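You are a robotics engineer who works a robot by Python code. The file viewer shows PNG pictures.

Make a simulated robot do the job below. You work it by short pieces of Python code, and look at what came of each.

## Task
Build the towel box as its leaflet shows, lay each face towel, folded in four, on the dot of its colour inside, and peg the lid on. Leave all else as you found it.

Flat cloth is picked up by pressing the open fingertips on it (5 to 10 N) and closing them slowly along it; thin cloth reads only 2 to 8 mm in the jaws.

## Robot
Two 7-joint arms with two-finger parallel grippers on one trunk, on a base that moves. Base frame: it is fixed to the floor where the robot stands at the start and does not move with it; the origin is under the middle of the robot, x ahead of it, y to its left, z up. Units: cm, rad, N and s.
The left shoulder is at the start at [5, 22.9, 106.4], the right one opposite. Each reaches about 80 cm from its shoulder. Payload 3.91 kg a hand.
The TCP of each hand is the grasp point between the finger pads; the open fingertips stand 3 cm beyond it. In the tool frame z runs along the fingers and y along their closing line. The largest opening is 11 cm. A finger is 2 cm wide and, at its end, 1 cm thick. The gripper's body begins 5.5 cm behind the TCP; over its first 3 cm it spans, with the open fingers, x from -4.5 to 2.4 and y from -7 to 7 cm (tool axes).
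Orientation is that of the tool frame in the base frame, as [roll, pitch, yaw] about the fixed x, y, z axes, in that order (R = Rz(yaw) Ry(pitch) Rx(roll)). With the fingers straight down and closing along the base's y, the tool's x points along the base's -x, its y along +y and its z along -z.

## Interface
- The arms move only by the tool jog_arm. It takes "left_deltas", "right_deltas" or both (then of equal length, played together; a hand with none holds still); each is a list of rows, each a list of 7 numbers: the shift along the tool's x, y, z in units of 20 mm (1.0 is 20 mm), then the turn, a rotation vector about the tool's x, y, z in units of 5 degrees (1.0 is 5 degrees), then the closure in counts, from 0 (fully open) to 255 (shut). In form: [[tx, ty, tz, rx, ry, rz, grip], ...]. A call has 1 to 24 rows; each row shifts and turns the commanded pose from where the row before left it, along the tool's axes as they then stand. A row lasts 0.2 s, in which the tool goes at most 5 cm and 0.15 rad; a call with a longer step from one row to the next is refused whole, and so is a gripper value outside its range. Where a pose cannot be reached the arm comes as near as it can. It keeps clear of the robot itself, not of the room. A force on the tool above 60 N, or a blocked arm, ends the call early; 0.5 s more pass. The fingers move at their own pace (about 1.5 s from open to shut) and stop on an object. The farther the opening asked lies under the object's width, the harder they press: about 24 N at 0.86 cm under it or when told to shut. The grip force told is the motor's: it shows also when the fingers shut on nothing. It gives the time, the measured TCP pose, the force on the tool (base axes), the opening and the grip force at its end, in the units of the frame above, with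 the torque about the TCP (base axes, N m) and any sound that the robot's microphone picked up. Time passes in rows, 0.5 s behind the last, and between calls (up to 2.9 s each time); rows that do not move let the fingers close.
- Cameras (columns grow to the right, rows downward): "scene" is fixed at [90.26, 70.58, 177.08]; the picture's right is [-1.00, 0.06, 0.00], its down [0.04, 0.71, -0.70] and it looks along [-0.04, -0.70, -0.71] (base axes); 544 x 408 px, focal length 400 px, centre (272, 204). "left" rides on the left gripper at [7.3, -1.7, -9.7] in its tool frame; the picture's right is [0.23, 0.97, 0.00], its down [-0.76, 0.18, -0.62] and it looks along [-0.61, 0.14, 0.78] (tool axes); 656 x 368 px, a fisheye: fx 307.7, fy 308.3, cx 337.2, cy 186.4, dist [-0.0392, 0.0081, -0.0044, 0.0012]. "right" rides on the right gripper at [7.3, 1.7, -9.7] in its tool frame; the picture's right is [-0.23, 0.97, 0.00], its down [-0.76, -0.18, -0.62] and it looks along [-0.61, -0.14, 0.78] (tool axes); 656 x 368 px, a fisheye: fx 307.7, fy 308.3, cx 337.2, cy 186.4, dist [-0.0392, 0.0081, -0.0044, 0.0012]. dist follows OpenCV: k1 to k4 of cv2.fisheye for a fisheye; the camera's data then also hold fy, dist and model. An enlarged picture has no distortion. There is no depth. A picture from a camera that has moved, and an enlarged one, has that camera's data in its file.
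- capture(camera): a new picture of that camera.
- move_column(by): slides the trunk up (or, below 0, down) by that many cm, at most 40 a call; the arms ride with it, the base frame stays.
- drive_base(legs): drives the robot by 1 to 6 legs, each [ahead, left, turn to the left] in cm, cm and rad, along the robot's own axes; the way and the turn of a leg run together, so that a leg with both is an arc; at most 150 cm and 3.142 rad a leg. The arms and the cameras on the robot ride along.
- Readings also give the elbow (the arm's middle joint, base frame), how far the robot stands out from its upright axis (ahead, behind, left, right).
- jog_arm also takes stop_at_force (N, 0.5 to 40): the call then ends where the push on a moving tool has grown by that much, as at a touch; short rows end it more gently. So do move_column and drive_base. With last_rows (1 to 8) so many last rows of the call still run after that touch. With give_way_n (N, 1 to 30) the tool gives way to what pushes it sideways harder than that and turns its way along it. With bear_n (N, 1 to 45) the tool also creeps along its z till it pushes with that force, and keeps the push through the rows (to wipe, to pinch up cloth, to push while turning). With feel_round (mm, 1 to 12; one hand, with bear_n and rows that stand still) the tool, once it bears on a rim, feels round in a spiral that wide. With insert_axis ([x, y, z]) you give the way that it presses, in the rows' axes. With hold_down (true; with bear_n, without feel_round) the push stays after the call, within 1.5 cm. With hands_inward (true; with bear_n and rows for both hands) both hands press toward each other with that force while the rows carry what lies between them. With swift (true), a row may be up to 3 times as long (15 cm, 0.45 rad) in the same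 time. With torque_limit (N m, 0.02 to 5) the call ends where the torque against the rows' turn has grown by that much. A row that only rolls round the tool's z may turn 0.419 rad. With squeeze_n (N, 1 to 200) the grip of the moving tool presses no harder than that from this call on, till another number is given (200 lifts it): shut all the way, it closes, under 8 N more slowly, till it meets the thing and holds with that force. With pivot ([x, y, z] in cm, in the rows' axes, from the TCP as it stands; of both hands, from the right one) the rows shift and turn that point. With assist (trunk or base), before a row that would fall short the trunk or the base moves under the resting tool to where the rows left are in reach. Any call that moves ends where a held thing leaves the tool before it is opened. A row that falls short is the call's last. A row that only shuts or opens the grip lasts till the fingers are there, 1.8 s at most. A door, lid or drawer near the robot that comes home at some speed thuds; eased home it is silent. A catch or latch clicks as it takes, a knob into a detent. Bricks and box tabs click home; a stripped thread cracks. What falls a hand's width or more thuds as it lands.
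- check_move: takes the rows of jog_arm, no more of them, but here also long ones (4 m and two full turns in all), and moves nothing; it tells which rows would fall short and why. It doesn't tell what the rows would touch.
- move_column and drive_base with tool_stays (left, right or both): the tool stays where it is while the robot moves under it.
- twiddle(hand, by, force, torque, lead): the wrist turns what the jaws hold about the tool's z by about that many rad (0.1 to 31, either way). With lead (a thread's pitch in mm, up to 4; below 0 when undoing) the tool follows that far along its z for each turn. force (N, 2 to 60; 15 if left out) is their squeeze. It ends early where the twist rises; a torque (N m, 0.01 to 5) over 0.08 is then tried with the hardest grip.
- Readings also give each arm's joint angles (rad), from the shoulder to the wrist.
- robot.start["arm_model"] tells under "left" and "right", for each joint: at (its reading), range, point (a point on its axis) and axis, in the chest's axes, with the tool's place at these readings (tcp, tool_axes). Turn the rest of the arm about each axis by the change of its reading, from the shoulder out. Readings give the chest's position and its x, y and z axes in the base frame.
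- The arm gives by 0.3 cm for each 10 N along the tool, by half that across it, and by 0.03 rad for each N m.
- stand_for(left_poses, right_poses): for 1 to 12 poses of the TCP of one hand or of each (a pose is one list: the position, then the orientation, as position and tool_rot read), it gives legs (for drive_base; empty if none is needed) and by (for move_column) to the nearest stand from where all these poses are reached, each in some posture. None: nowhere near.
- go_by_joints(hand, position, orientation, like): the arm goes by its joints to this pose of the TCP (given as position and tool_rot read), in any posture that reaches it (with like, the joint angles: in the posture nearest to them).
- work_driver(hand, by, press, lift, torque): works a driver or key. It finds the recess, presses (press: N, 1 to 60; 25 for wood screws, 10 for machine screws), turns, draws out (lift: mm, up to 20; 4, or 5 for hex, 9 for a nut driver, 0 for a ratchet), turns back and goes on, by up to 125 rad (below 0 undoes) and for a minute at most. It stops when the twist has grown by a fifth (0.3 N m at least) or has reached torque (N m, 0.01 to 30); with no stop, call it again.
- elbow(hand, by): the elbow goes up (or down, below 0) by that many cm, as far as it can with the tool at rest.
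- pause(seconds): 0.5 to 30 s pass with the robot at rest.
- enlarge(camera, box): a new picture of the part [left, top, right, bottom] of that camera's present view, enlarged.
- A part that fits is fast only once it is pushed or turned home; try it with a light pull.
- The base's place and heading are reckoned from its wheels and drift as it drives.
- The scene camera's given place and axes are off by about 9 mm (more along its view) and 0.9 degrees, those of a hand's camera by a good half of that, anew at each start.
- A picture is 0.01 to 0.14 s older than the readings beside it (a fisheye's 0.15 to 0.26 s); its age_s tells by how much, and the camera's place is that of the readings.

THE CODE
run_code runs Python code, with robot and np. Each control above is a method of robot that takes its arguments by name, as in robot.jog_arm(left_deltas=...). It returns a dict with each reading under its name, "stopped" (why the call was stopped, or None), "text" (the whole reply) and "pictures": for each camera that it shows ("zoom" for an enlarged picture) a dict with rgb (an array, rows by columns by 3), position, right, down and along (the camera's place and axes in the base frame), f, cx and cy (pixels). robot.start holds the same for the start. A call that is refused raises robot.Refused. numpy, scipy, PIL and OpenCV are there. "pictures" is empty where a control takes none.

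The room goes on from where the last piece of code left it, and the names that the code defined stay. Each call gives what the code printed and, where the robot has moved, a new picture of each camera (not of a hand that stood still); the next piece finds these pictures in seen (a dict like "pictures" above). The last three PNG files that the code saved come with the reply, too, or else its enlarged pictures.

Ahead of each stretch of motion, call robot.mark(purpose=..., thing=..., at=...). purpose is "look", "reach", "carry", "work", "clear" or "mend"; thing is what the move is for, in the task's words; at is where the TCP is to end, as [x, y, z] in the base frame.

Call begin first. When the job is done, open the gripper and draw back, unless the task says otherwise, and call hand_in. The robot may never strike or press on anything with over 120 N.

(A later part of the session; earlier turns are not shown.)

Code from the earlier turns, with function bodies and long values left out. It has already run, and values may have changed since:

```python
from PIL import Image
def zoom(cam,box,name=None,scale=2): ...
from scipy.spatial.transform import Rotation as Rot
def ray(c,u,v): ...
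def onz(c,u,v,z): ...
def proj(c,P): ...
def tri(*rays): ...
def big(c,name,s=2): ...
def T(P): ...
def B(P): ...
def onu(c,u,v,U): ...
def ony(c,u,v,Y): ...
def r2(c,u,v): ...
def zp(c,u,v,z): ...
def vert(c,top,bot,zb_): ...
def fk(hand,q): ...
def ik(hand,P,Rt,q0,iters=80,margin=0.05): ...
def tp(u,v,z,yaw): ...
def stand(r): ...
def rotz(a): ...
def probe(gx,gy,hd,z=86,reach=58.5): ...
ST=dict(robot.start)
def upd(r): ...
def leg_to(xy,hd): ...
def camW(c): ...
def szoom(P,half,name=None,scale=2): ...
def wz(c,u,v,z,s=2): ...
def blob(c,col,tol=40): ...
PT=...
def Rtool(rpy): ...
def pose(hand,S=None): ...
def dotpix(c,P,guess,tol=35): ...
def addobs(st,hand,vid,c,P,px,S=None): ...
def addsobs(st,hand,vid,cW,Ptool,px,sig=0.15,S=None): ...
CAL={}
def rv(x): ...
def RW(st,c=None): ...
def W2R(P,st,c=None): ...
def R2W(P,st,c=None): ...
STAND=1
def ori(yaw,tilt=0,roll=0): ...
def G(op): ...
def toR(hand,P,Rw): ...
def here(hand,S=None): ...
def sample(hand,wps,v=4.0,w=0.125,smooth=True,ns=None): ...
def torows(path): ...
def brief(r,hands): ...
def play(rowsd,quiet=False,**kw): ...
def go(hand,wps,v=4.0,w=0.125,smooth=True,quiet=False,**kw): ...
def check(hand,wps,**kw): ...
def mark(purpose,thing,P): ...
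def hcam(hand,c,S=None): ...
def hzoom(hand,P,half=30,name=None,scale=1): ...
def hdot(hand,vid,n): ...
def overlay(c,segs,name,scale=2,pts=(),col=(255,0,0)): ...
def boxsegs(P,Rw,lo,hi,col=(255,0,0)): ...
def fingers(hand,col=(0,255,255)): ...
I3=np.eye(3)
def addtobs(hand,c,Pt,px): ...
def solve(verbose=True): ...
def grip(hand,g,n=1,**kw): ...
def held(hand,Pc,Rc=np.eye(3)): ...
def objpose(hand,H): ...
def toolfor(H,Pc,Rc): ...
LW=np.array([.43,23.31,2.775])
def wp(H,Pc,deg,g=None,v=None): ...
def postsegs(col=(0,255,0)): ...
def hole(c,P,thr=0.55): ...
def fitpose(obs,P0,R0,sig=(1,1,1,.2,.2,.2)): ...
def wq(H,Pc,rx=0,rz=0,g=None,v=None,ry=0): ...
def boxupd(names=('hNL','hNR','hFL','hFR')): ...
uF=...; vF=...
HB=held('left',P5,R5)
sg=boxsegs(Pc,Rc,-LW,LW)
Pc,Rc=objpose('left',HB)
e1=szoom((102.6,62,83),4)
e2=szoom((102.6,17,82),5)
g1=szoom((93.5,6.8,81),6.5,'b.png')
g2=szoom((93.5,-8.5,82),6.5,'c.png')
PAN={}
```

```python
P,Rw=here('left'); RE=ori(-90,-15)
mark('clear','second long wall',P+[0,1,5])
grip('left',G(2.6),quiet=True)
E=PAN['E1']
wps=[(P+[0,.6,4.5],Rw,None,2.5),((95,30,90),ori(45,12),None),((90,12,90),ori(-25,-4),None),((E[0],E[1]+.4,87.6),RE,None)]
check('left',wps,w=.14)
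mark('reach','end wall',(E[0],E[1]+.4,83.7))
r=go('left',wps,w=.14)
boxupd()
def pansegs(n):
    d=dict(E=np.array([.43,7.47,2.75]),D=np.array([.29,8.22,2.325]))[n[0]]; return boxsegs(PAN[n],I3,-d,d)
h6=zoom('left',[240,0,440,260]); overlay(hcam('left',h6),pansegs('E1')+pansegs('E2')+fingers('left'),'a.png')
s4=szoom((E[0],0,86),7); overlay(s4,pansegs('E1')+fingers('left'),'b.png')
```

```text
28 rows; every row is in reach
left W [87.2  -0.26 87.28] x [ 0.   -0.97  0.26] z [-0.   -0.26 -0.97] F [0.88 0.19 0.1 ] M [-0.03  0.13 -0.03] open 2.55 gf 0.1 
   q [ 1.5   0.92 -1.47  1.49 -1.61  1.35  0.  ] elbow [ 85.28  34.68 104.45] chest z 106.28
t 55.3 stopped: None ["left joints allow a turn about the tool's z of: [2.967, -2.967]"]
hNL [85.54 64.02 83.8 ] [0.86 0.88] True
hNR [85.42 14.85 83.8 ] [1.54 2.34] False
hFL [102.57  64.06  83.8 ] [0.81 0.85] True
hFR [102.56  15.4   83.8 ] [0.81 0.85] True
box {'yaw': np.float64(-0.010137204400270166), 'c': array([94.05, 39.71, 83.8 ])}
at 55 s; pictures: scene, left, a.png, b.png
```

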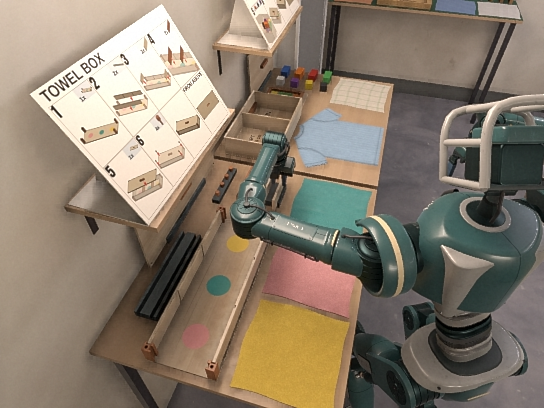

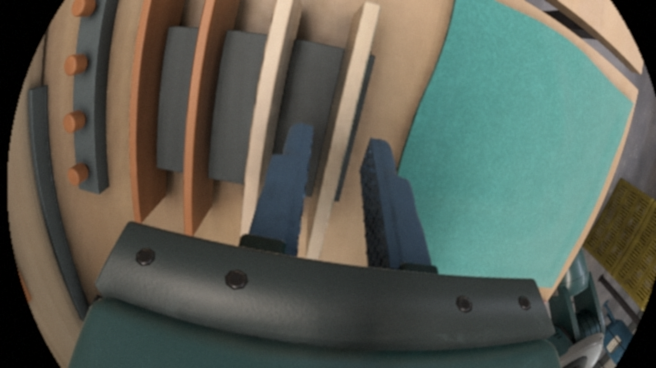

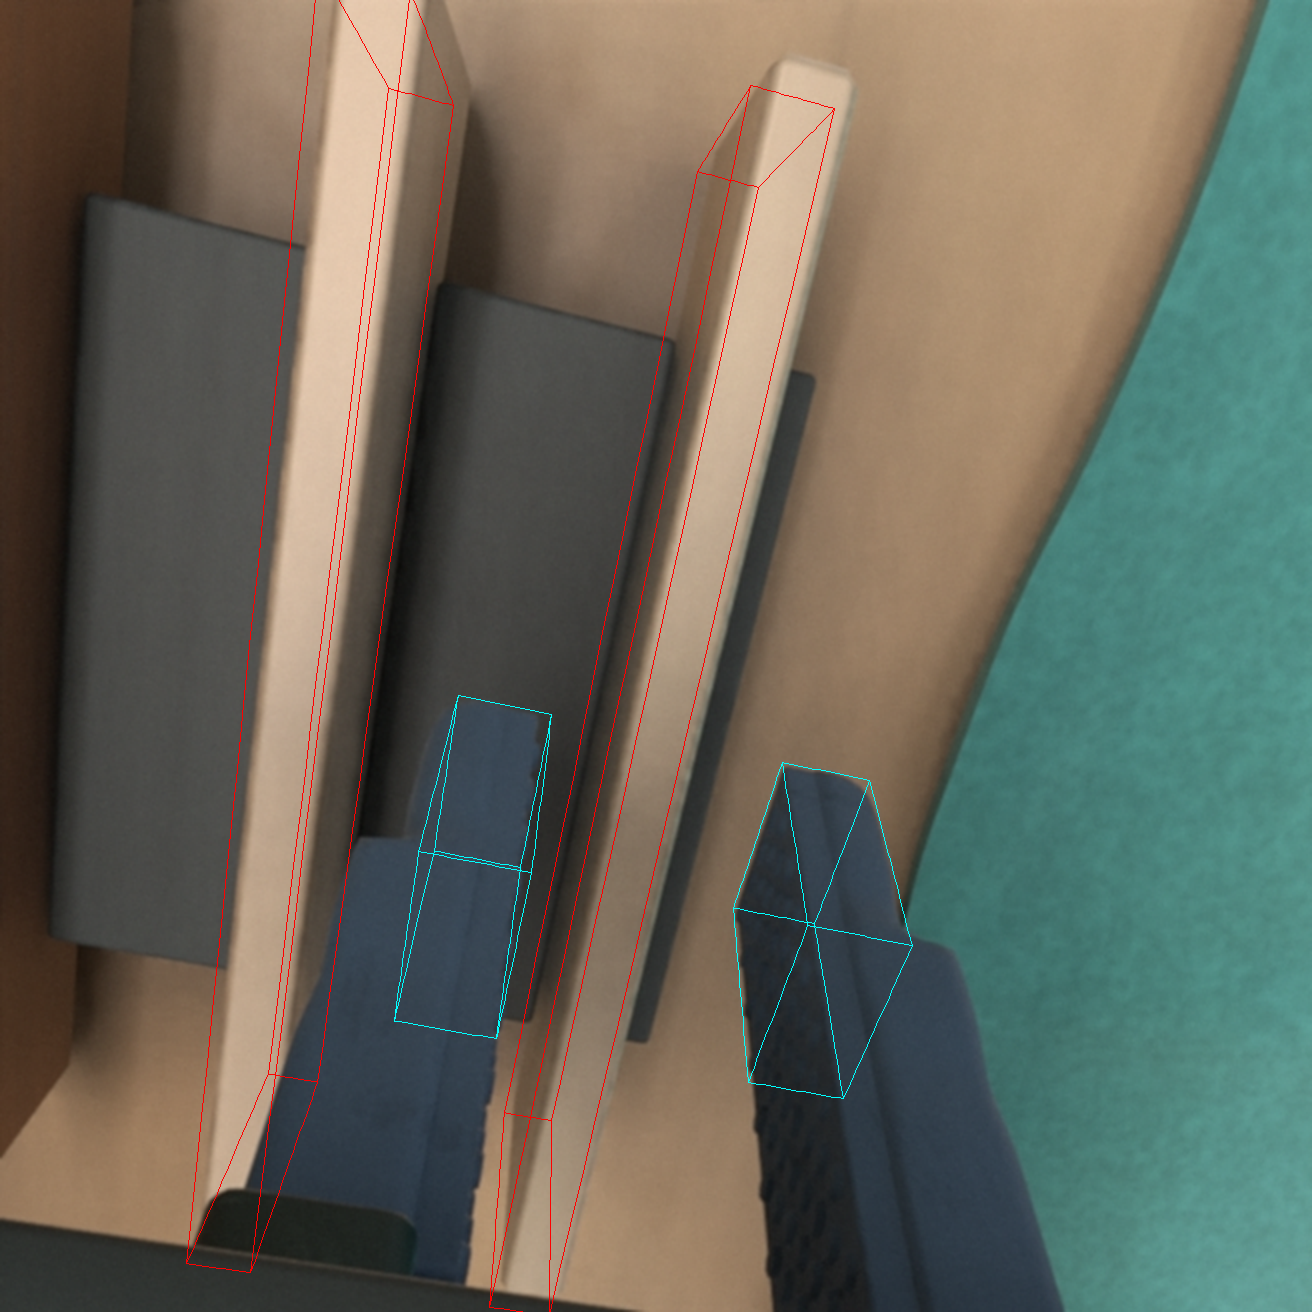

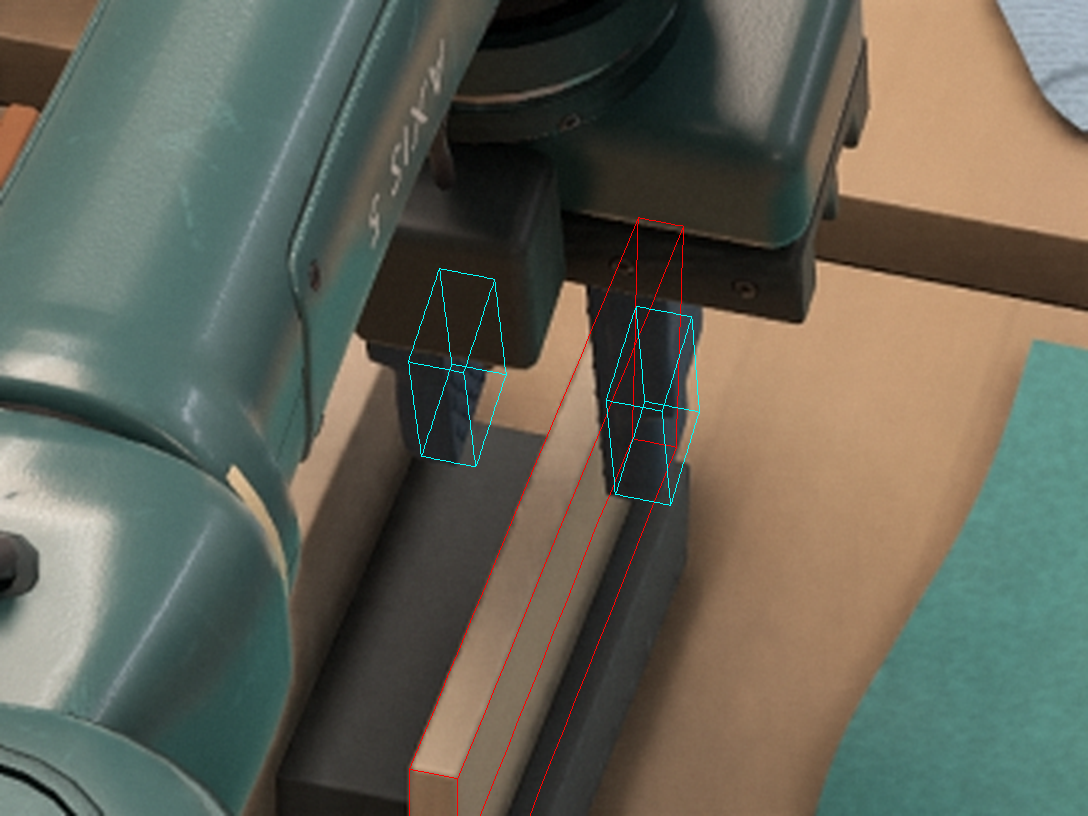

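```python
LOC=dict(left=np.zeros(6),right=np.zeros(6))
def toR(hand,P,Rw):
    h=CAL['hand'][hand]+LOC[hand]; return W2R(P,STAND)-h[:3], rv(-h[3:])@RW(STAND)@Rw
def here(hand,S=None):
    p,Rt=pose(hand,S); h=CAL['hand'][hand]+LOC[hand]; return R2W(p+h[:3],STAND), RW(STAND).T@rv(h[3:])@Rt
addobs(1,'left',6,h6,(87.25+.41,-8.2,83.35),(779/2,57/2)); addobs(1,'left',6,h6,(87.25-.41,-8.2,83.35),(853/2,74/2))
addobs(1,'left',6,h6,(91.44-.43,-8.2,77.85),(471/2,100/2))
o=ST['left_opening']/2
addsobs(1,'left',6,s4,(-.9,-o,3),(461/2,461/2),0.07); addsobs(1,'left',6,s4,(-.9,o,3),(608/2,494/2),0.07)
h7=zoom('left',[45,0,125,200],'a.png',2); g3=szoom((107.2,0,81),7,'b.png')
solve(); LOC['left']=CAL['v'][6].copy(); print(here('left'))
r=go('left',[((E[0],E[1]+.38,83.7),RE,None)],v=1.5,stop_at_force=6)
if not r['stopped']:
    r=grip('left',255)
    h6=zoom('left',[240,0,440,260]); overlay(hcam('left',h6),pansegs('E1')+pansegs('E2')+fingers('left'),'c.png')
```

```text
scale -0.0007 tilt deg [0.17 0.22] tz 0.52 stand {1: (array([0.22, 1.38]), 0.79)}
left cam [0.23 0.09 0.09] [0.46 0.11 0.41] hand [-0.   -0.   -0.01] [-0.12 -0.14 -0.28]
right cam [ 0. -0.  0.] [-0.  0. -0.] hand [-0. -0.  0.] [ 0.  0. -0.]
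res [0.8 1.5 1.4 0.8 2.8 0.4 0.9 2.4 1.3 0.8 1.6 0.7 1.9 3.6 0.2 0.5 0.5 0.3 0.7 0.3 1.1 1.4 1.4 1.2 0.9 0.5 0.8 1.2 1.4 0.9 2.6 1.3 0.3]
view 3 [-0.    0.01  0.03] [ 0.   -0.01 -0.01]
view 4 [ 0.08  0.04 -0.03] [ 0.09 -0.06 -0.05]
view 5 [-0.04  0.05 -0.  ] [ 0.02  0.01 -0.03]
view 6 [0.08 0.13 0.03] [-0.01 -0.02 -0.03]
(array([87.34,  0.01, 87.41]), array([[ 0.  , -1.  , -0.  ],
       [-0.97,  0.  , -0.26],
       [ 0.26,  0.  , -0.97]]))
left W [87.28 -0.31 83.69] x [ 0.   -0.97  0.26] z [-0.   -0.26 -0.97] F [0.66 0.23 0.3 ] M [-0.03  0.09 -0.01] open 2.55 gf 0.2 
   q [ 1.43  0.91 -1.49  1.47 -1.64  1.28  0.  ] elbow [ 85.15  34.5  103.07] chest z 106.28
t 57.3 stopped: None ["left joints allow a turn about the tool's z of: [2.967, -2.967]"]
left W [87.28 -0.3  83.68] x [ 0.   -0.97  0.26] z [-0.   -0.26 -0.97] F [0.5  0.38 0.2 ] M [-0.04  0.08 -0.01] open 0.81 gf 23.5 
   q [ 1.43  0.91 -1.49  1.47 -1.64  1.28  0.  ] elbow [ 85.15  34.5  103.07] chest z 106.28
t 58.0 stopped: None ["left joints allow a turn about the tool's z of: [2.967, -2.967]"]
at 58 s; pictures: scene, left, a.png, b.png, c.png
```

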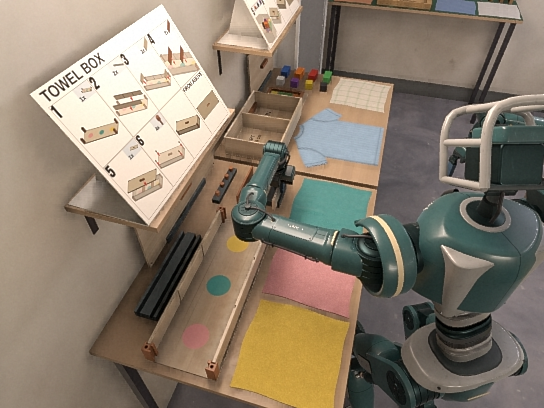

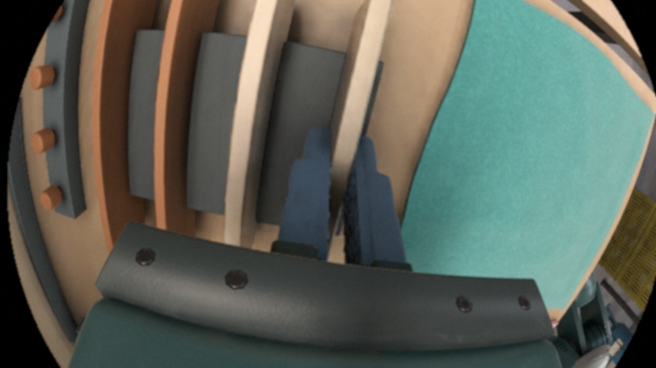

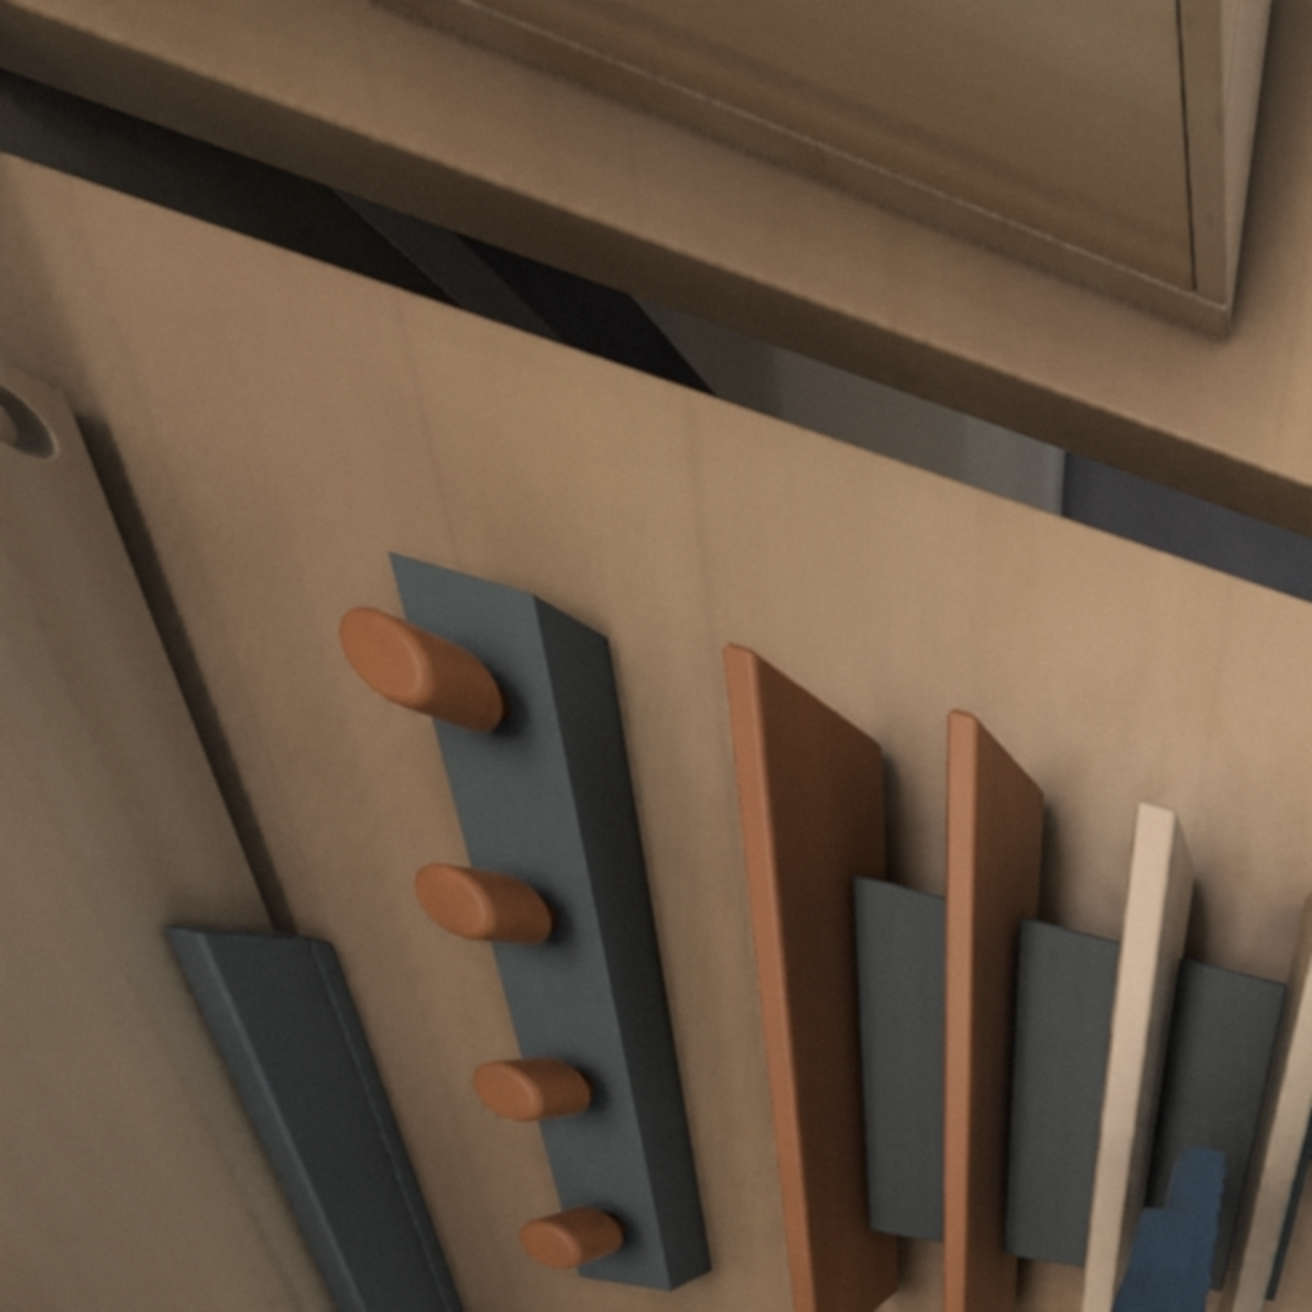

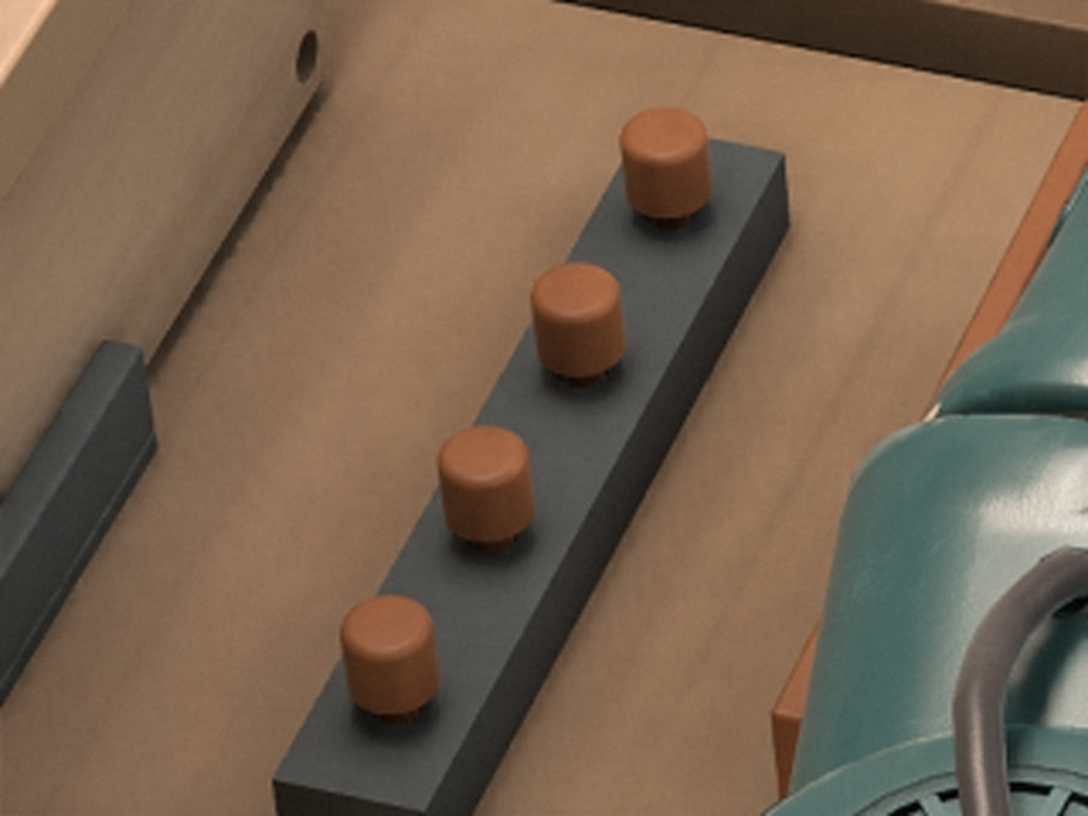

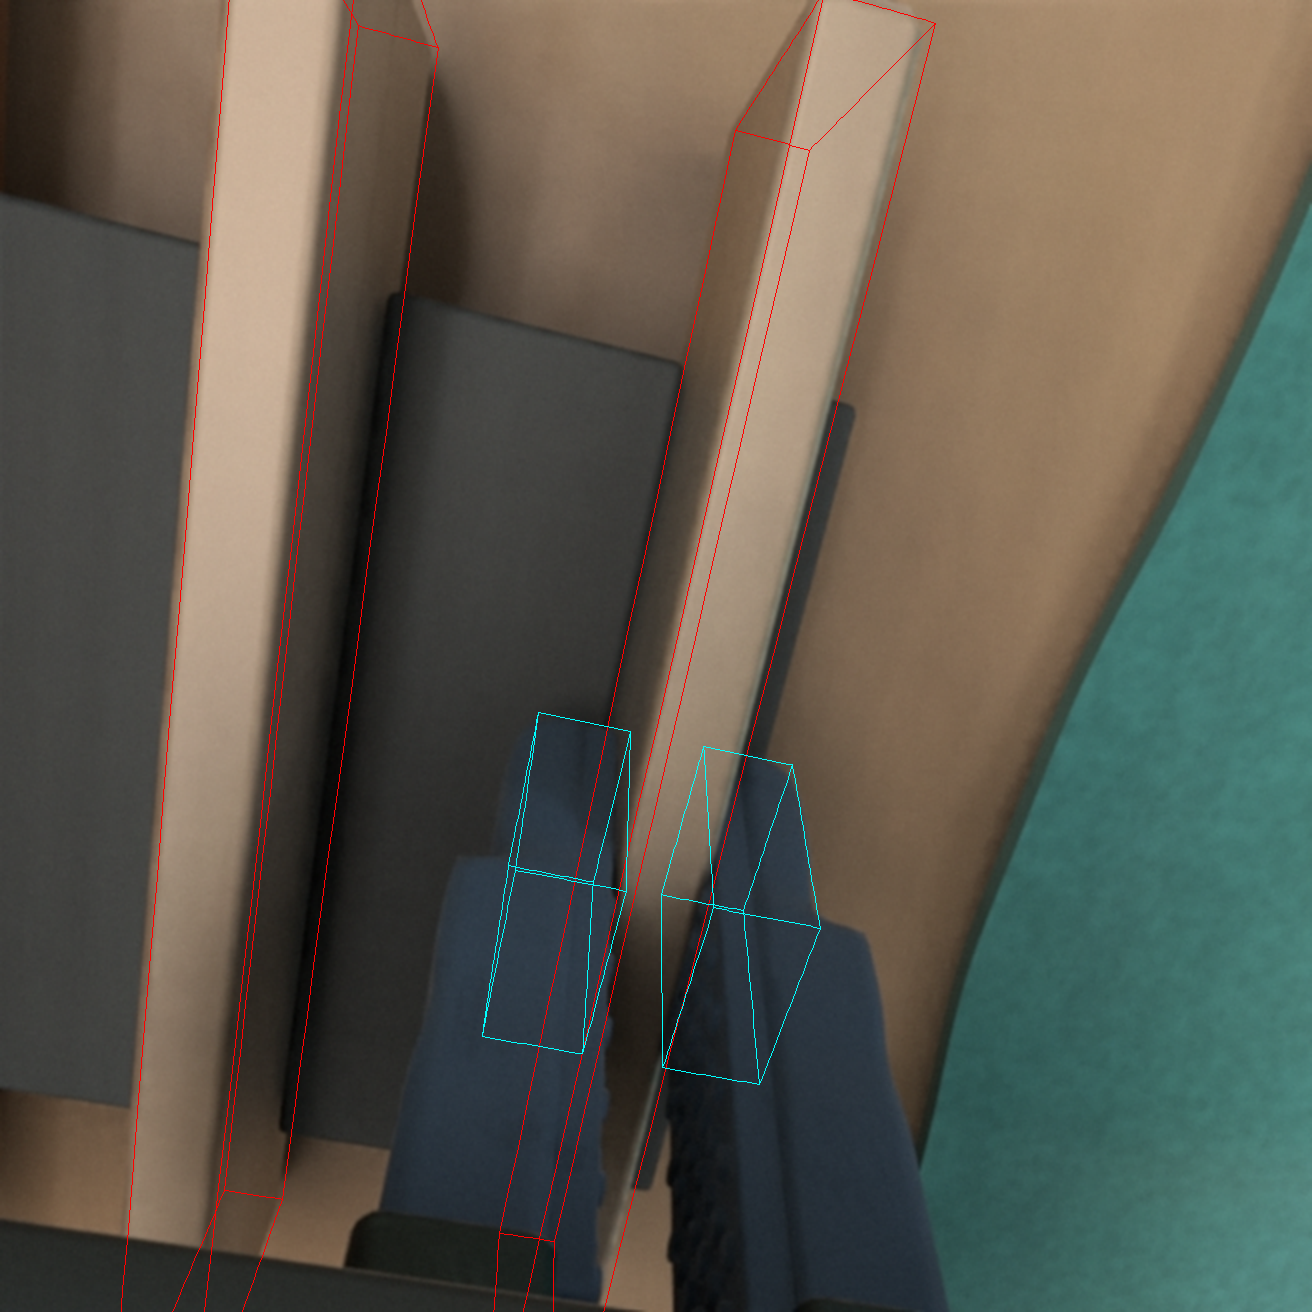

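```python
def heldpanel(hand,Pc):
    P,Rw=here(hand); t=Rw.T@(np.array(Pc)-P); t[1]=0
    ex=Rw[:,1]*np.sign(Rw[0,1]); ez=np.array([0,0,1.]); ez=ez-ex*(ez@ex); ez/=np.linalg.norm(ez)
    return (t,Rw.T@np.c_[ex,np.cross(ez,ex),ez])
HE=heldpanel('left',PAN['E1']); LE=np.array([.41,7.47,2.75])
cR=(PT['hNR']+PT['hFR'])/2; print(cR)
mark('carry','end wall',wq(HE,(cR[0],cR[1],81),0,90)[0])
E=PAN['E1']
wps=[wq(HE,E+[0,0,2.5],v=1.5),wq(HE,E+[0,0,7.2],v=2.5),wq(HE,(93,13,88),0,80),wq(HE,(cR[0],cR[1],87.1),0,90,v=1.5)]
check('left',wps)
r=go('left',wps)
Pc,Rc=objpose('left',HE); print(Pc,Rot.from_matrix(Rc).as_euler('xyz',degrees=True))
sg=boxsegs(Pc,Rc,-LE,LE)
e1=szoom((94,15.4,86),8); overlay(e1,sg+postsegs(),'a.png')
h6=zoom('left',[280,0,440,130]); overlay(hcam('left',h6),sg+postsegs(),'b.png')
```

```text
[94.04 15.37 83.8 ]
20 rows; every row is in reach
left W [93.66 15.32 90.24] x [ 0.96 -0.    0.26] z [ 0.26  0.01 -0.96] F [ 0.13 -0.7  -0.8 ] M [0.08 0.01 0.03] open 0.81 gf 24.0 
   q [ 1.55  1.25 -1.46  1.76 -1.82  1.65  1.5 ] elbow [ 85.18  44.88 105.75] chest z 106.34
t 62.4 stopped: None ["left joints allow a turn about the tool's z of: [4.538, -1.396]"]
[94.09 15.34 87.15] [-0.11 -0.28 90.02]
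at 62 s; pictures: scene, left, a.png, b.png
```

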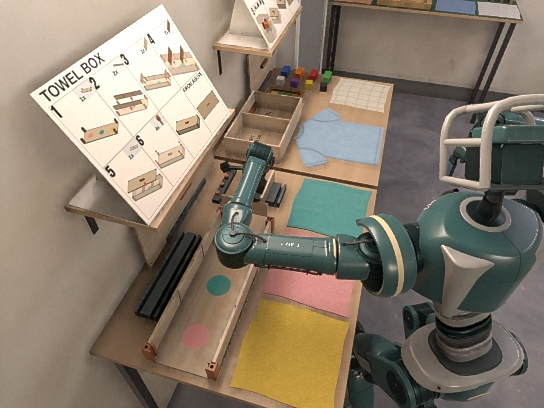

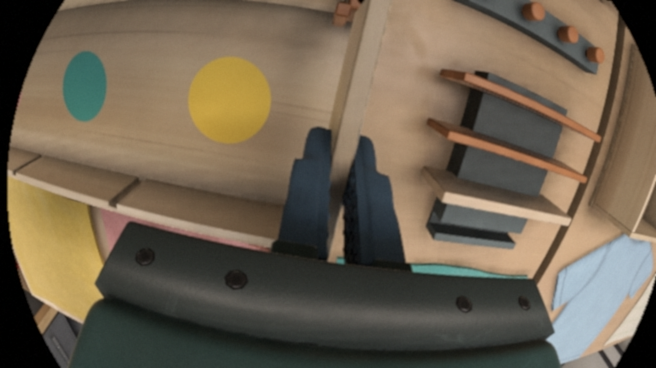

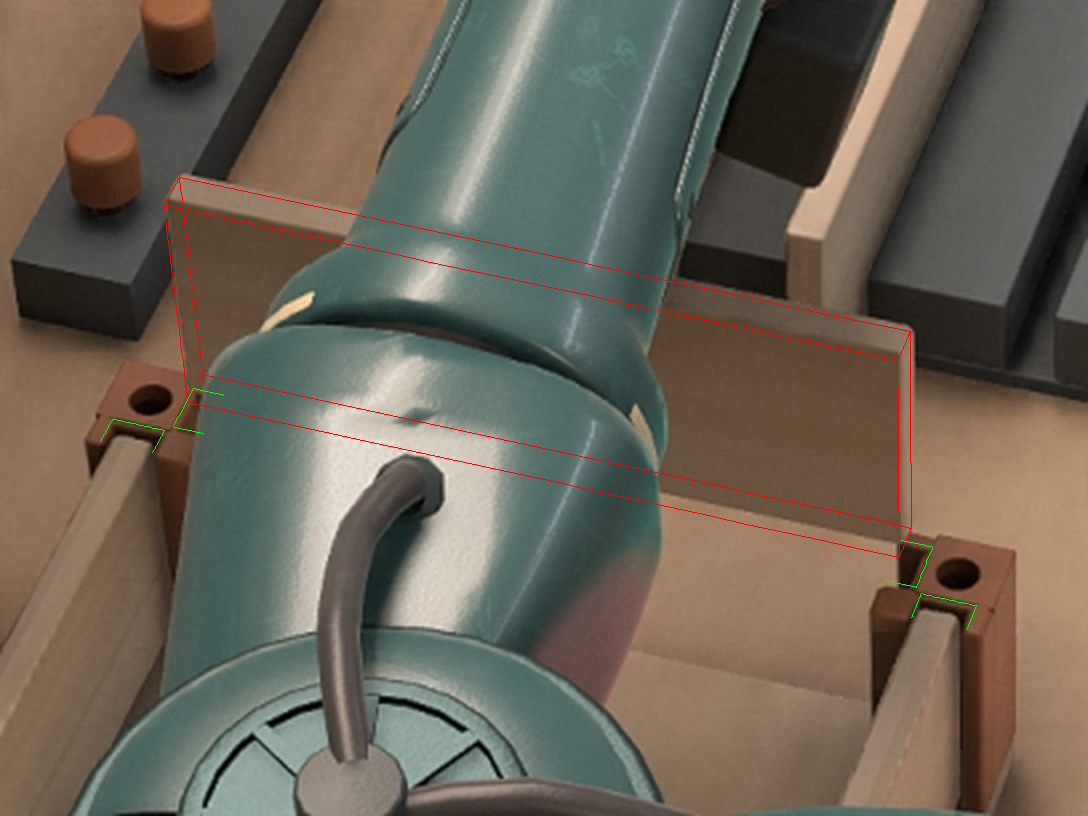

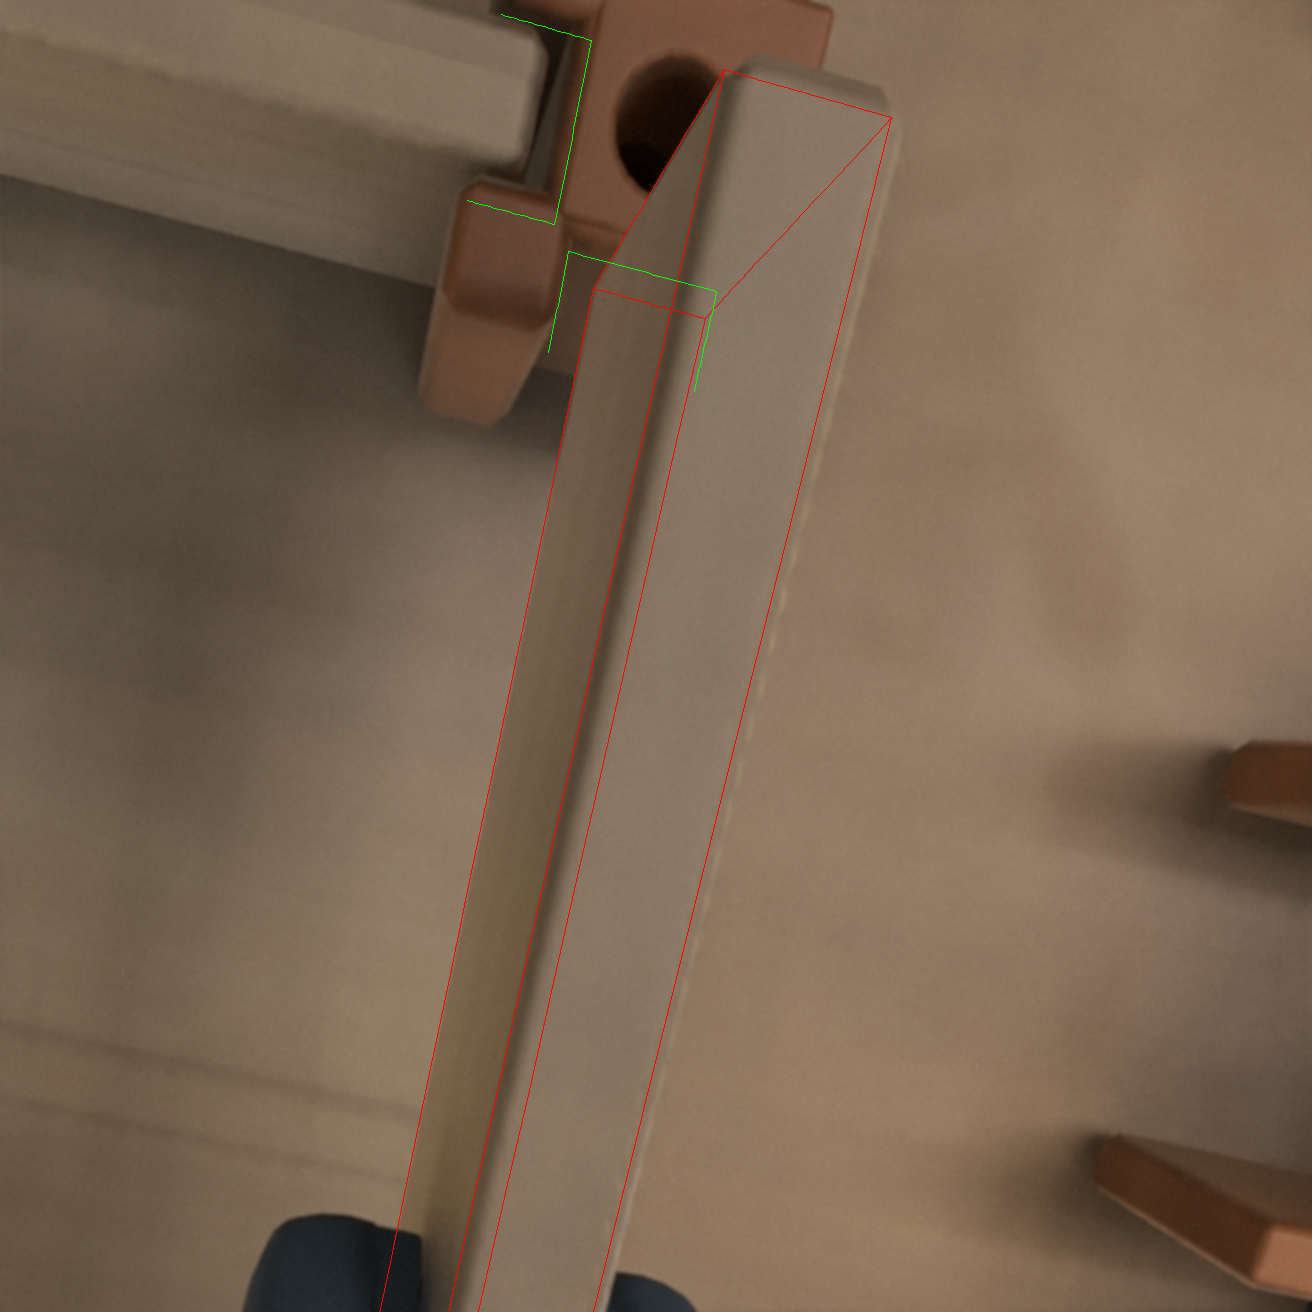

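```python
hdot('left',7,'yel'); addobs(1,'left',7,h6,PT['hFR'],(677/2,126/2))
mark('work','end wall',wq(HE,(cR[0],cR[1],81),0,90)[0])
r=go('left',[wq(HE,(cR[0]+.03,cR[1]+.03,85.2),0,90,v=.4)],stop_at_force=3)
Pc,Rc=objpose('left',HE); print(Pc,Rot.from_matrix(Rc).as_euler('xyz',degrees=True))
sg=boxsegs(Pc,Rc,-LE,LE)
e1=szoom((94,15.4,85),8); overlay(e1,sg,'a.png')
```

```text
yel [367.68 364.58] [375.78 375.08] (6.965198516845703, 6.970158100128174)
left W [93.61 15.3  88.26] x [ 0.96 -0.    0.26] z [ 0.26  0.   -0.96] F [ 0.19 -0.25 -0.6 ] M [0.06 0.02 0.02] open 0.81 gf 23.8 
   q [ 1.51  1.25 -1.48  1.77 -1.84  1.61  1.51] elbow [ 85.16  45.   105.27] chest z 106.34
t 64.1 stopped: None ["left joints allow a turn about the tool's z of: [4.538, -1.396]"]
[94.04 15.3  85.18] [-0.11 -0.12 89.86]
at 64 s; pictures: scene, left, a.png
```

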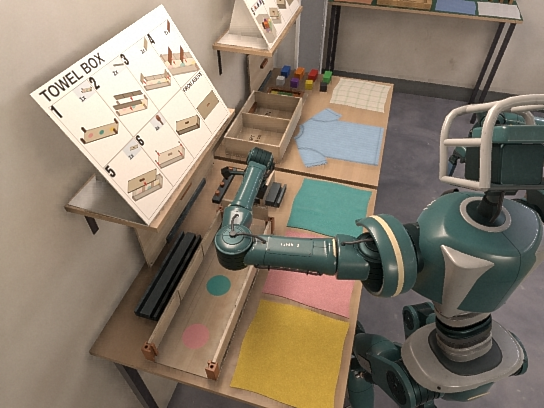

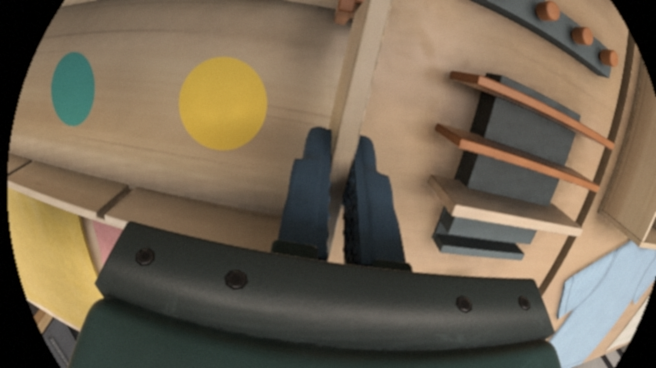

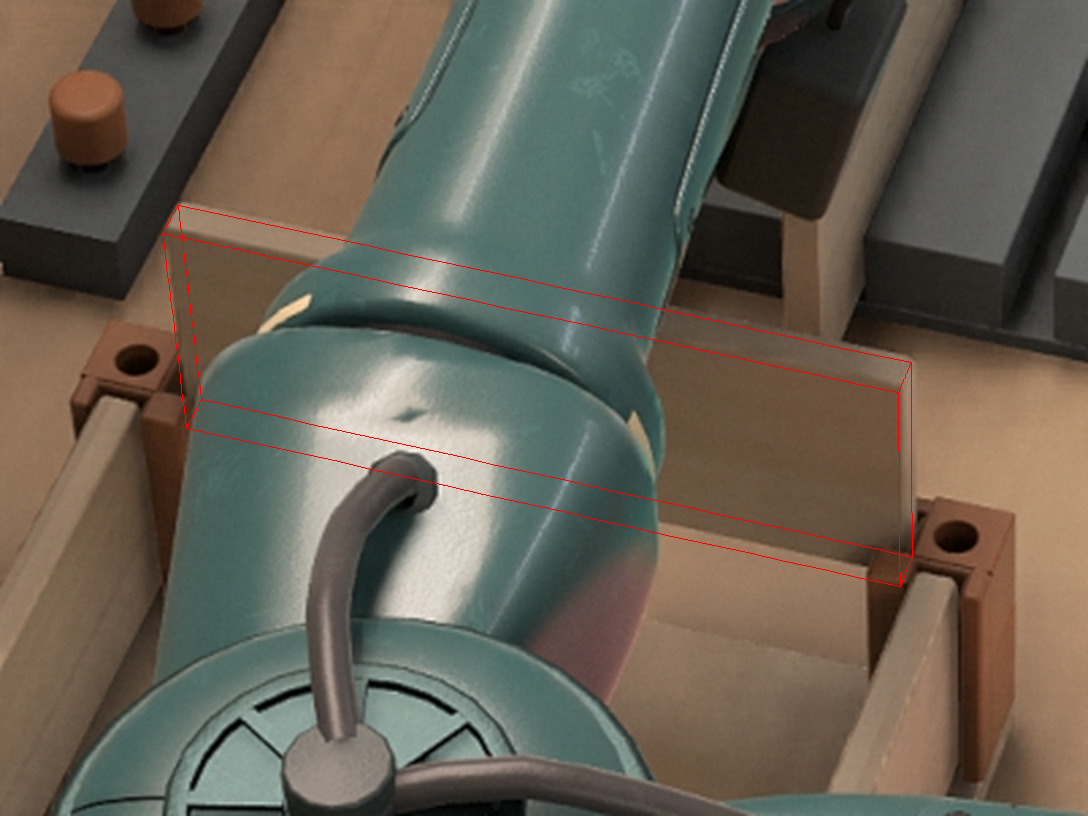

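```python
r=go('left',[wq(HE,(cR[0]+.03,cR[1]+.03,80.4),0,90,v=.7)],stop_at_force=10)
Pc,Rc=objpose('left',HE); print(Pc)
assert Pc[2]<81.15
P,Rw=here('left'); RE=ori(-90,-10); E=PAN['E2']
mark('clear','end wall',P+[0,0,4])
grip('left',G(2.6),quiet=True)
wps=[(P+[-.5,0,4.3],Rw,None,2.5),((E[0],E[1]+1.5,88),ori(-83,-10),None),((E[0],E[1]+.25,87.4),RE,None)]
mark('reach','second end wall',(E[0],E[1]+.3,83.7))
r=go('left',wps,w=.14)
h6=zoom('left',[240,0,440,260]); overlay(hcam('left',h6),pansegs('D1')+pansegs('E2')+fingers('left'),'a.png')
e1=szoom((94,15.4,82),8,'b.png')
```

```text
left W [93.64 15.41 83.8 ] x [0.97 0.   0.26] z [ 0.26 -0.   -0.97] F [0.51 0.62 5.8 ] M [0.16 0.1  0.  ] open 0.81 gf 23.7 
   q [ 1.42  1.25 -1.51  1.76 -1.89  1.5   1.54] elbow [ 85.15  45.   104.15] chest z 106.35
t 66.6 stopped: None ["left joints allow a turn about the tool's z of: [4.538, -1.396]"]
[94.06 15.4  80.72]
left W [91.43 -0.5  87.09] x [-0.   -0.98  0.17] z [-0.   -0.17 -0.98] F [ 0.6  0.1 -0.1] M [-0.02  0.09 -0.  ] open 2.61 gf 0.1 
   q [ 1.49  0.83 -1.44  1.23 -1.61  1.46 -0.16] elbow [ 84.74  31.94 104.27] chest z 106.25
t 71.2 stopped: None ["left joints allow a turn about the tool's z of: [2.793, -3.142]"]
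at 71 s; pictures: scene, left, a.png, b.png
```

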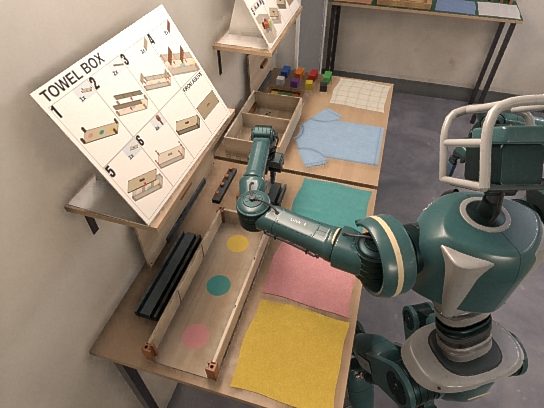

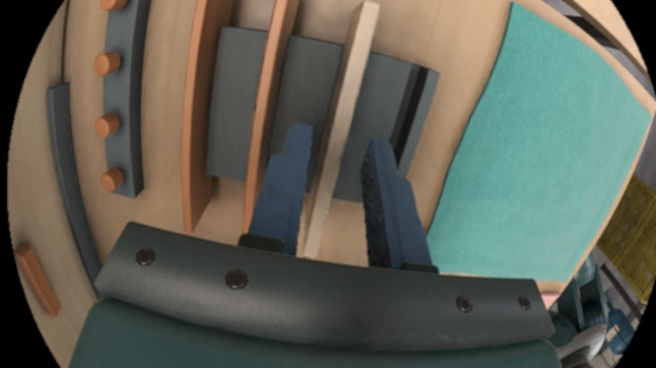

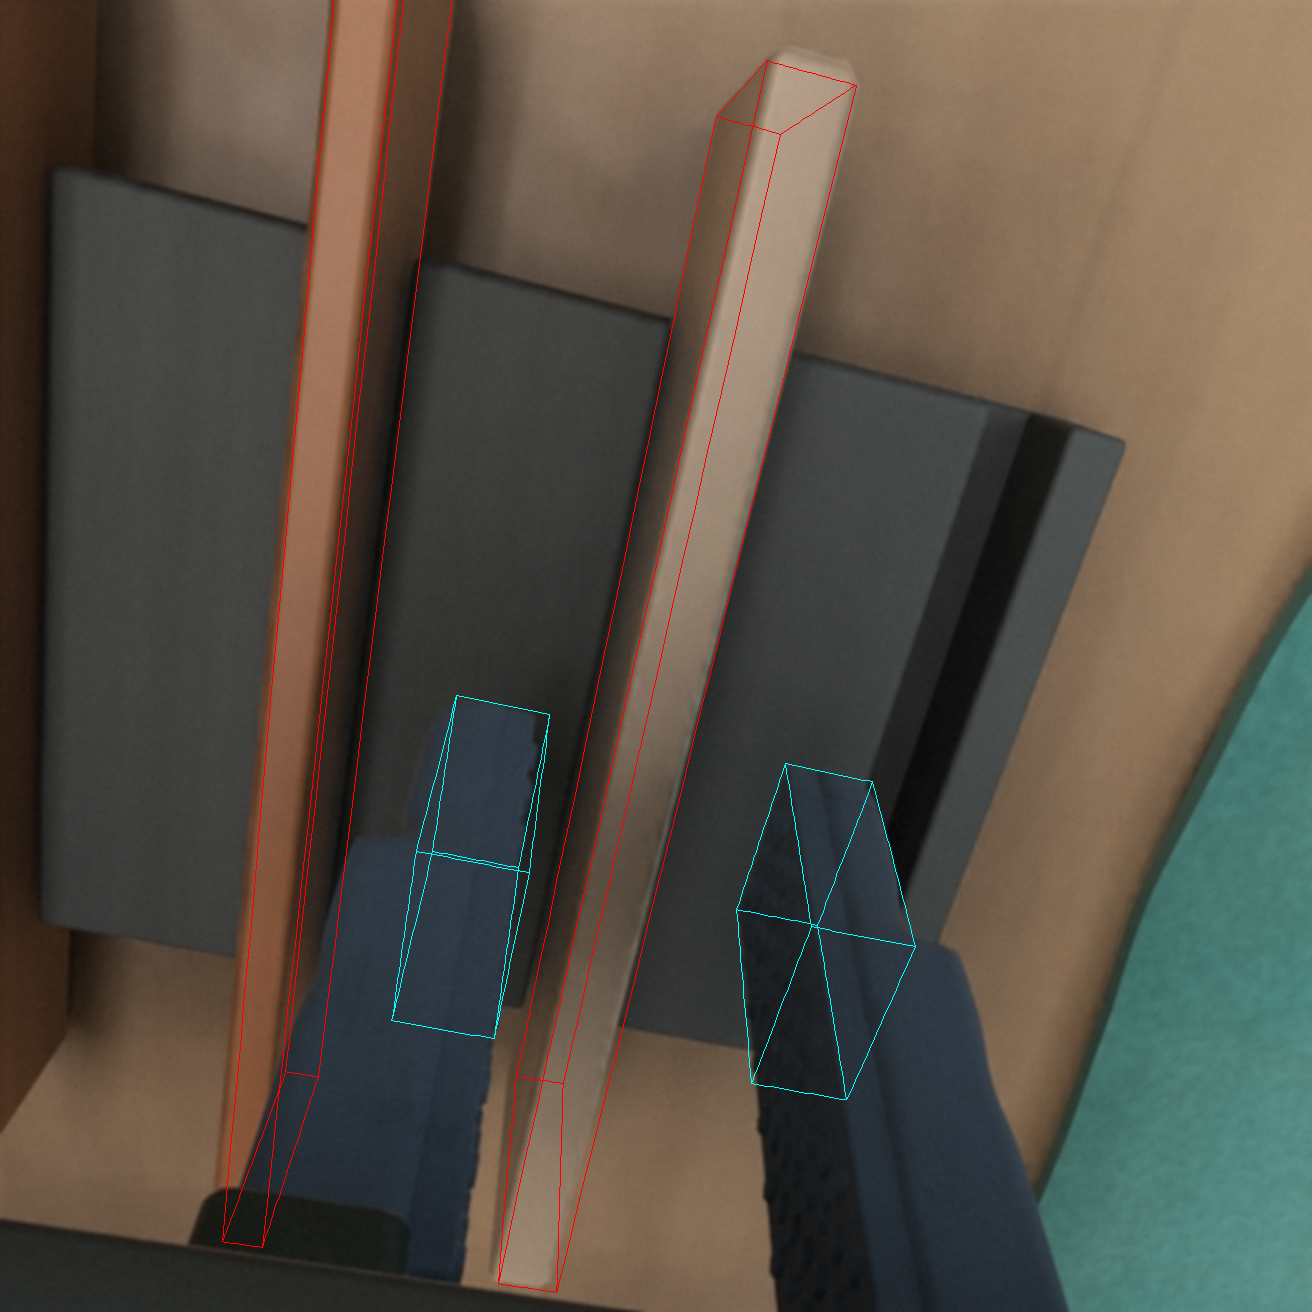

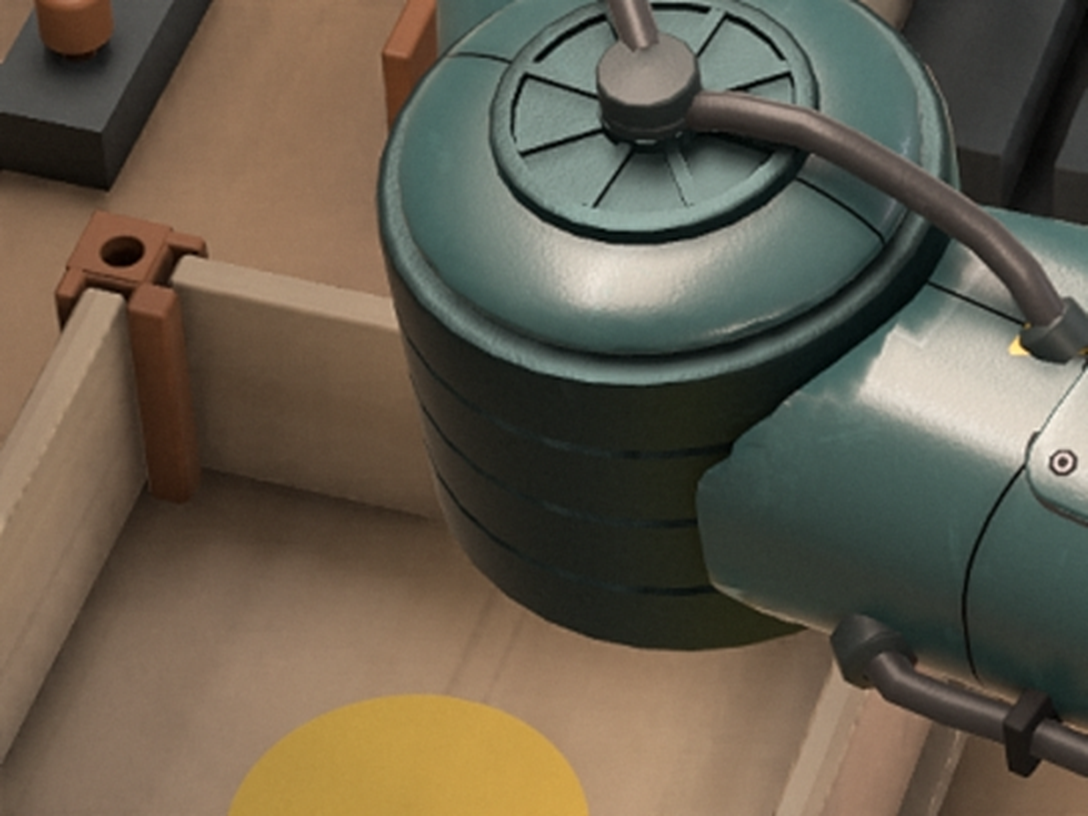

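```python
r=go('left',[((E[0],E[1]+.2,83.7),RE,None)],v=1.5,stop_at_force=6)
assert not r['stopped']
r=grip('left',255)
HE=heldpanel('left',PAN['E2']+[0,-.08,0])
cL=(PT['hNL']+PT['hFL'])/2; print(cL)
mark('carry','second end wall',wq(HE,(cL[0],cL[1],81),0,90)[0])
wps=[wq(HE,E+[0,0,2.5],v=1.5),wq(HE,E+[0,0,7.4],v=2.5),wq(HE,(93,30,88.5),0,60),wq(HE,(94,61,88),0,90),wq(HE,(cL[0],cL[1],87.1),0,90,v=1.5)]
check('left',wps,v=4.5)
r=go('left',wps,v=4.5)
Pc,Rc=objpose('left',HE); print(Pc,Rot.from_matrix(Rc).as_euler('xyz',degrees=True))
sg=boxsegs(Pc,Rc,-LE,LE)
e1=szoom((94,64,86),8); overlay(e1,sg+postsegs(),'a.png')
h6=zoom('left',[260,0,460,150]); overlay(hcam('left',h6),sg+postsegs(),'b.png')
```

```text
left W [91.45 -0.46 83.68] x [ 0.01 -0.98  0.17] z [ 0.01 -0.17 -0.98] F [ 0.51  0.07 -0.1 ] M [-0.01  0.07 -0.  ] open 2.61 gf 0.0 
   q [ 1.44  0.82 -1.45  1.24 -1.64  1.39 -0.14] elbow [ 84.62  32.   102.89] chest z 106.25
t 73.1 stopped: None ["left joints allow a turn about the tool's z of: [2.793, -3.142]"]
left W [91.44 -0.47 83.68] x [ 0.01 -0.98  0.17] z [ 0.01 -0.17 -0.98] F [0.19 0.06 0.  ] M [-0.03  0.08 -0.01] open 0.81 gf 23.5 
   q [ 1.44  0.82 -1.45  1.24 -1.64  1.39 -0.14] elbow [ 84.62  32.   102.89] chest z 106.25
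t 73.9 stopped: None ["left joints allow a turn about the tool's z of: [2.793, -3.142]"]
[94.05 64.04 83.8 ]
25 rows; every row is in reach
left W [93.9  64.08 89.96] x [ 0.99 -0.    0.17] z [ 0.17 -0.   -0.99] F [ 0.07 -0.51 -0.7 ] M [0.06 0.   0.02] open 0.81 gf 24.2 
   q [ 1.59  2.42 -1.48  1.68 -1.62  1.52  0.26] elbow [ 61.33  69.83 105.38] chest z 106.34
t 79.6 stopped: None ["left joints allow a turn about the tool's z of: [3.142, -2.793]"]
[94.23 64.07 86.88] [ 0.18  0.23 89.88]
at 80 s; pictures: scene, left, a.png, b.png
```

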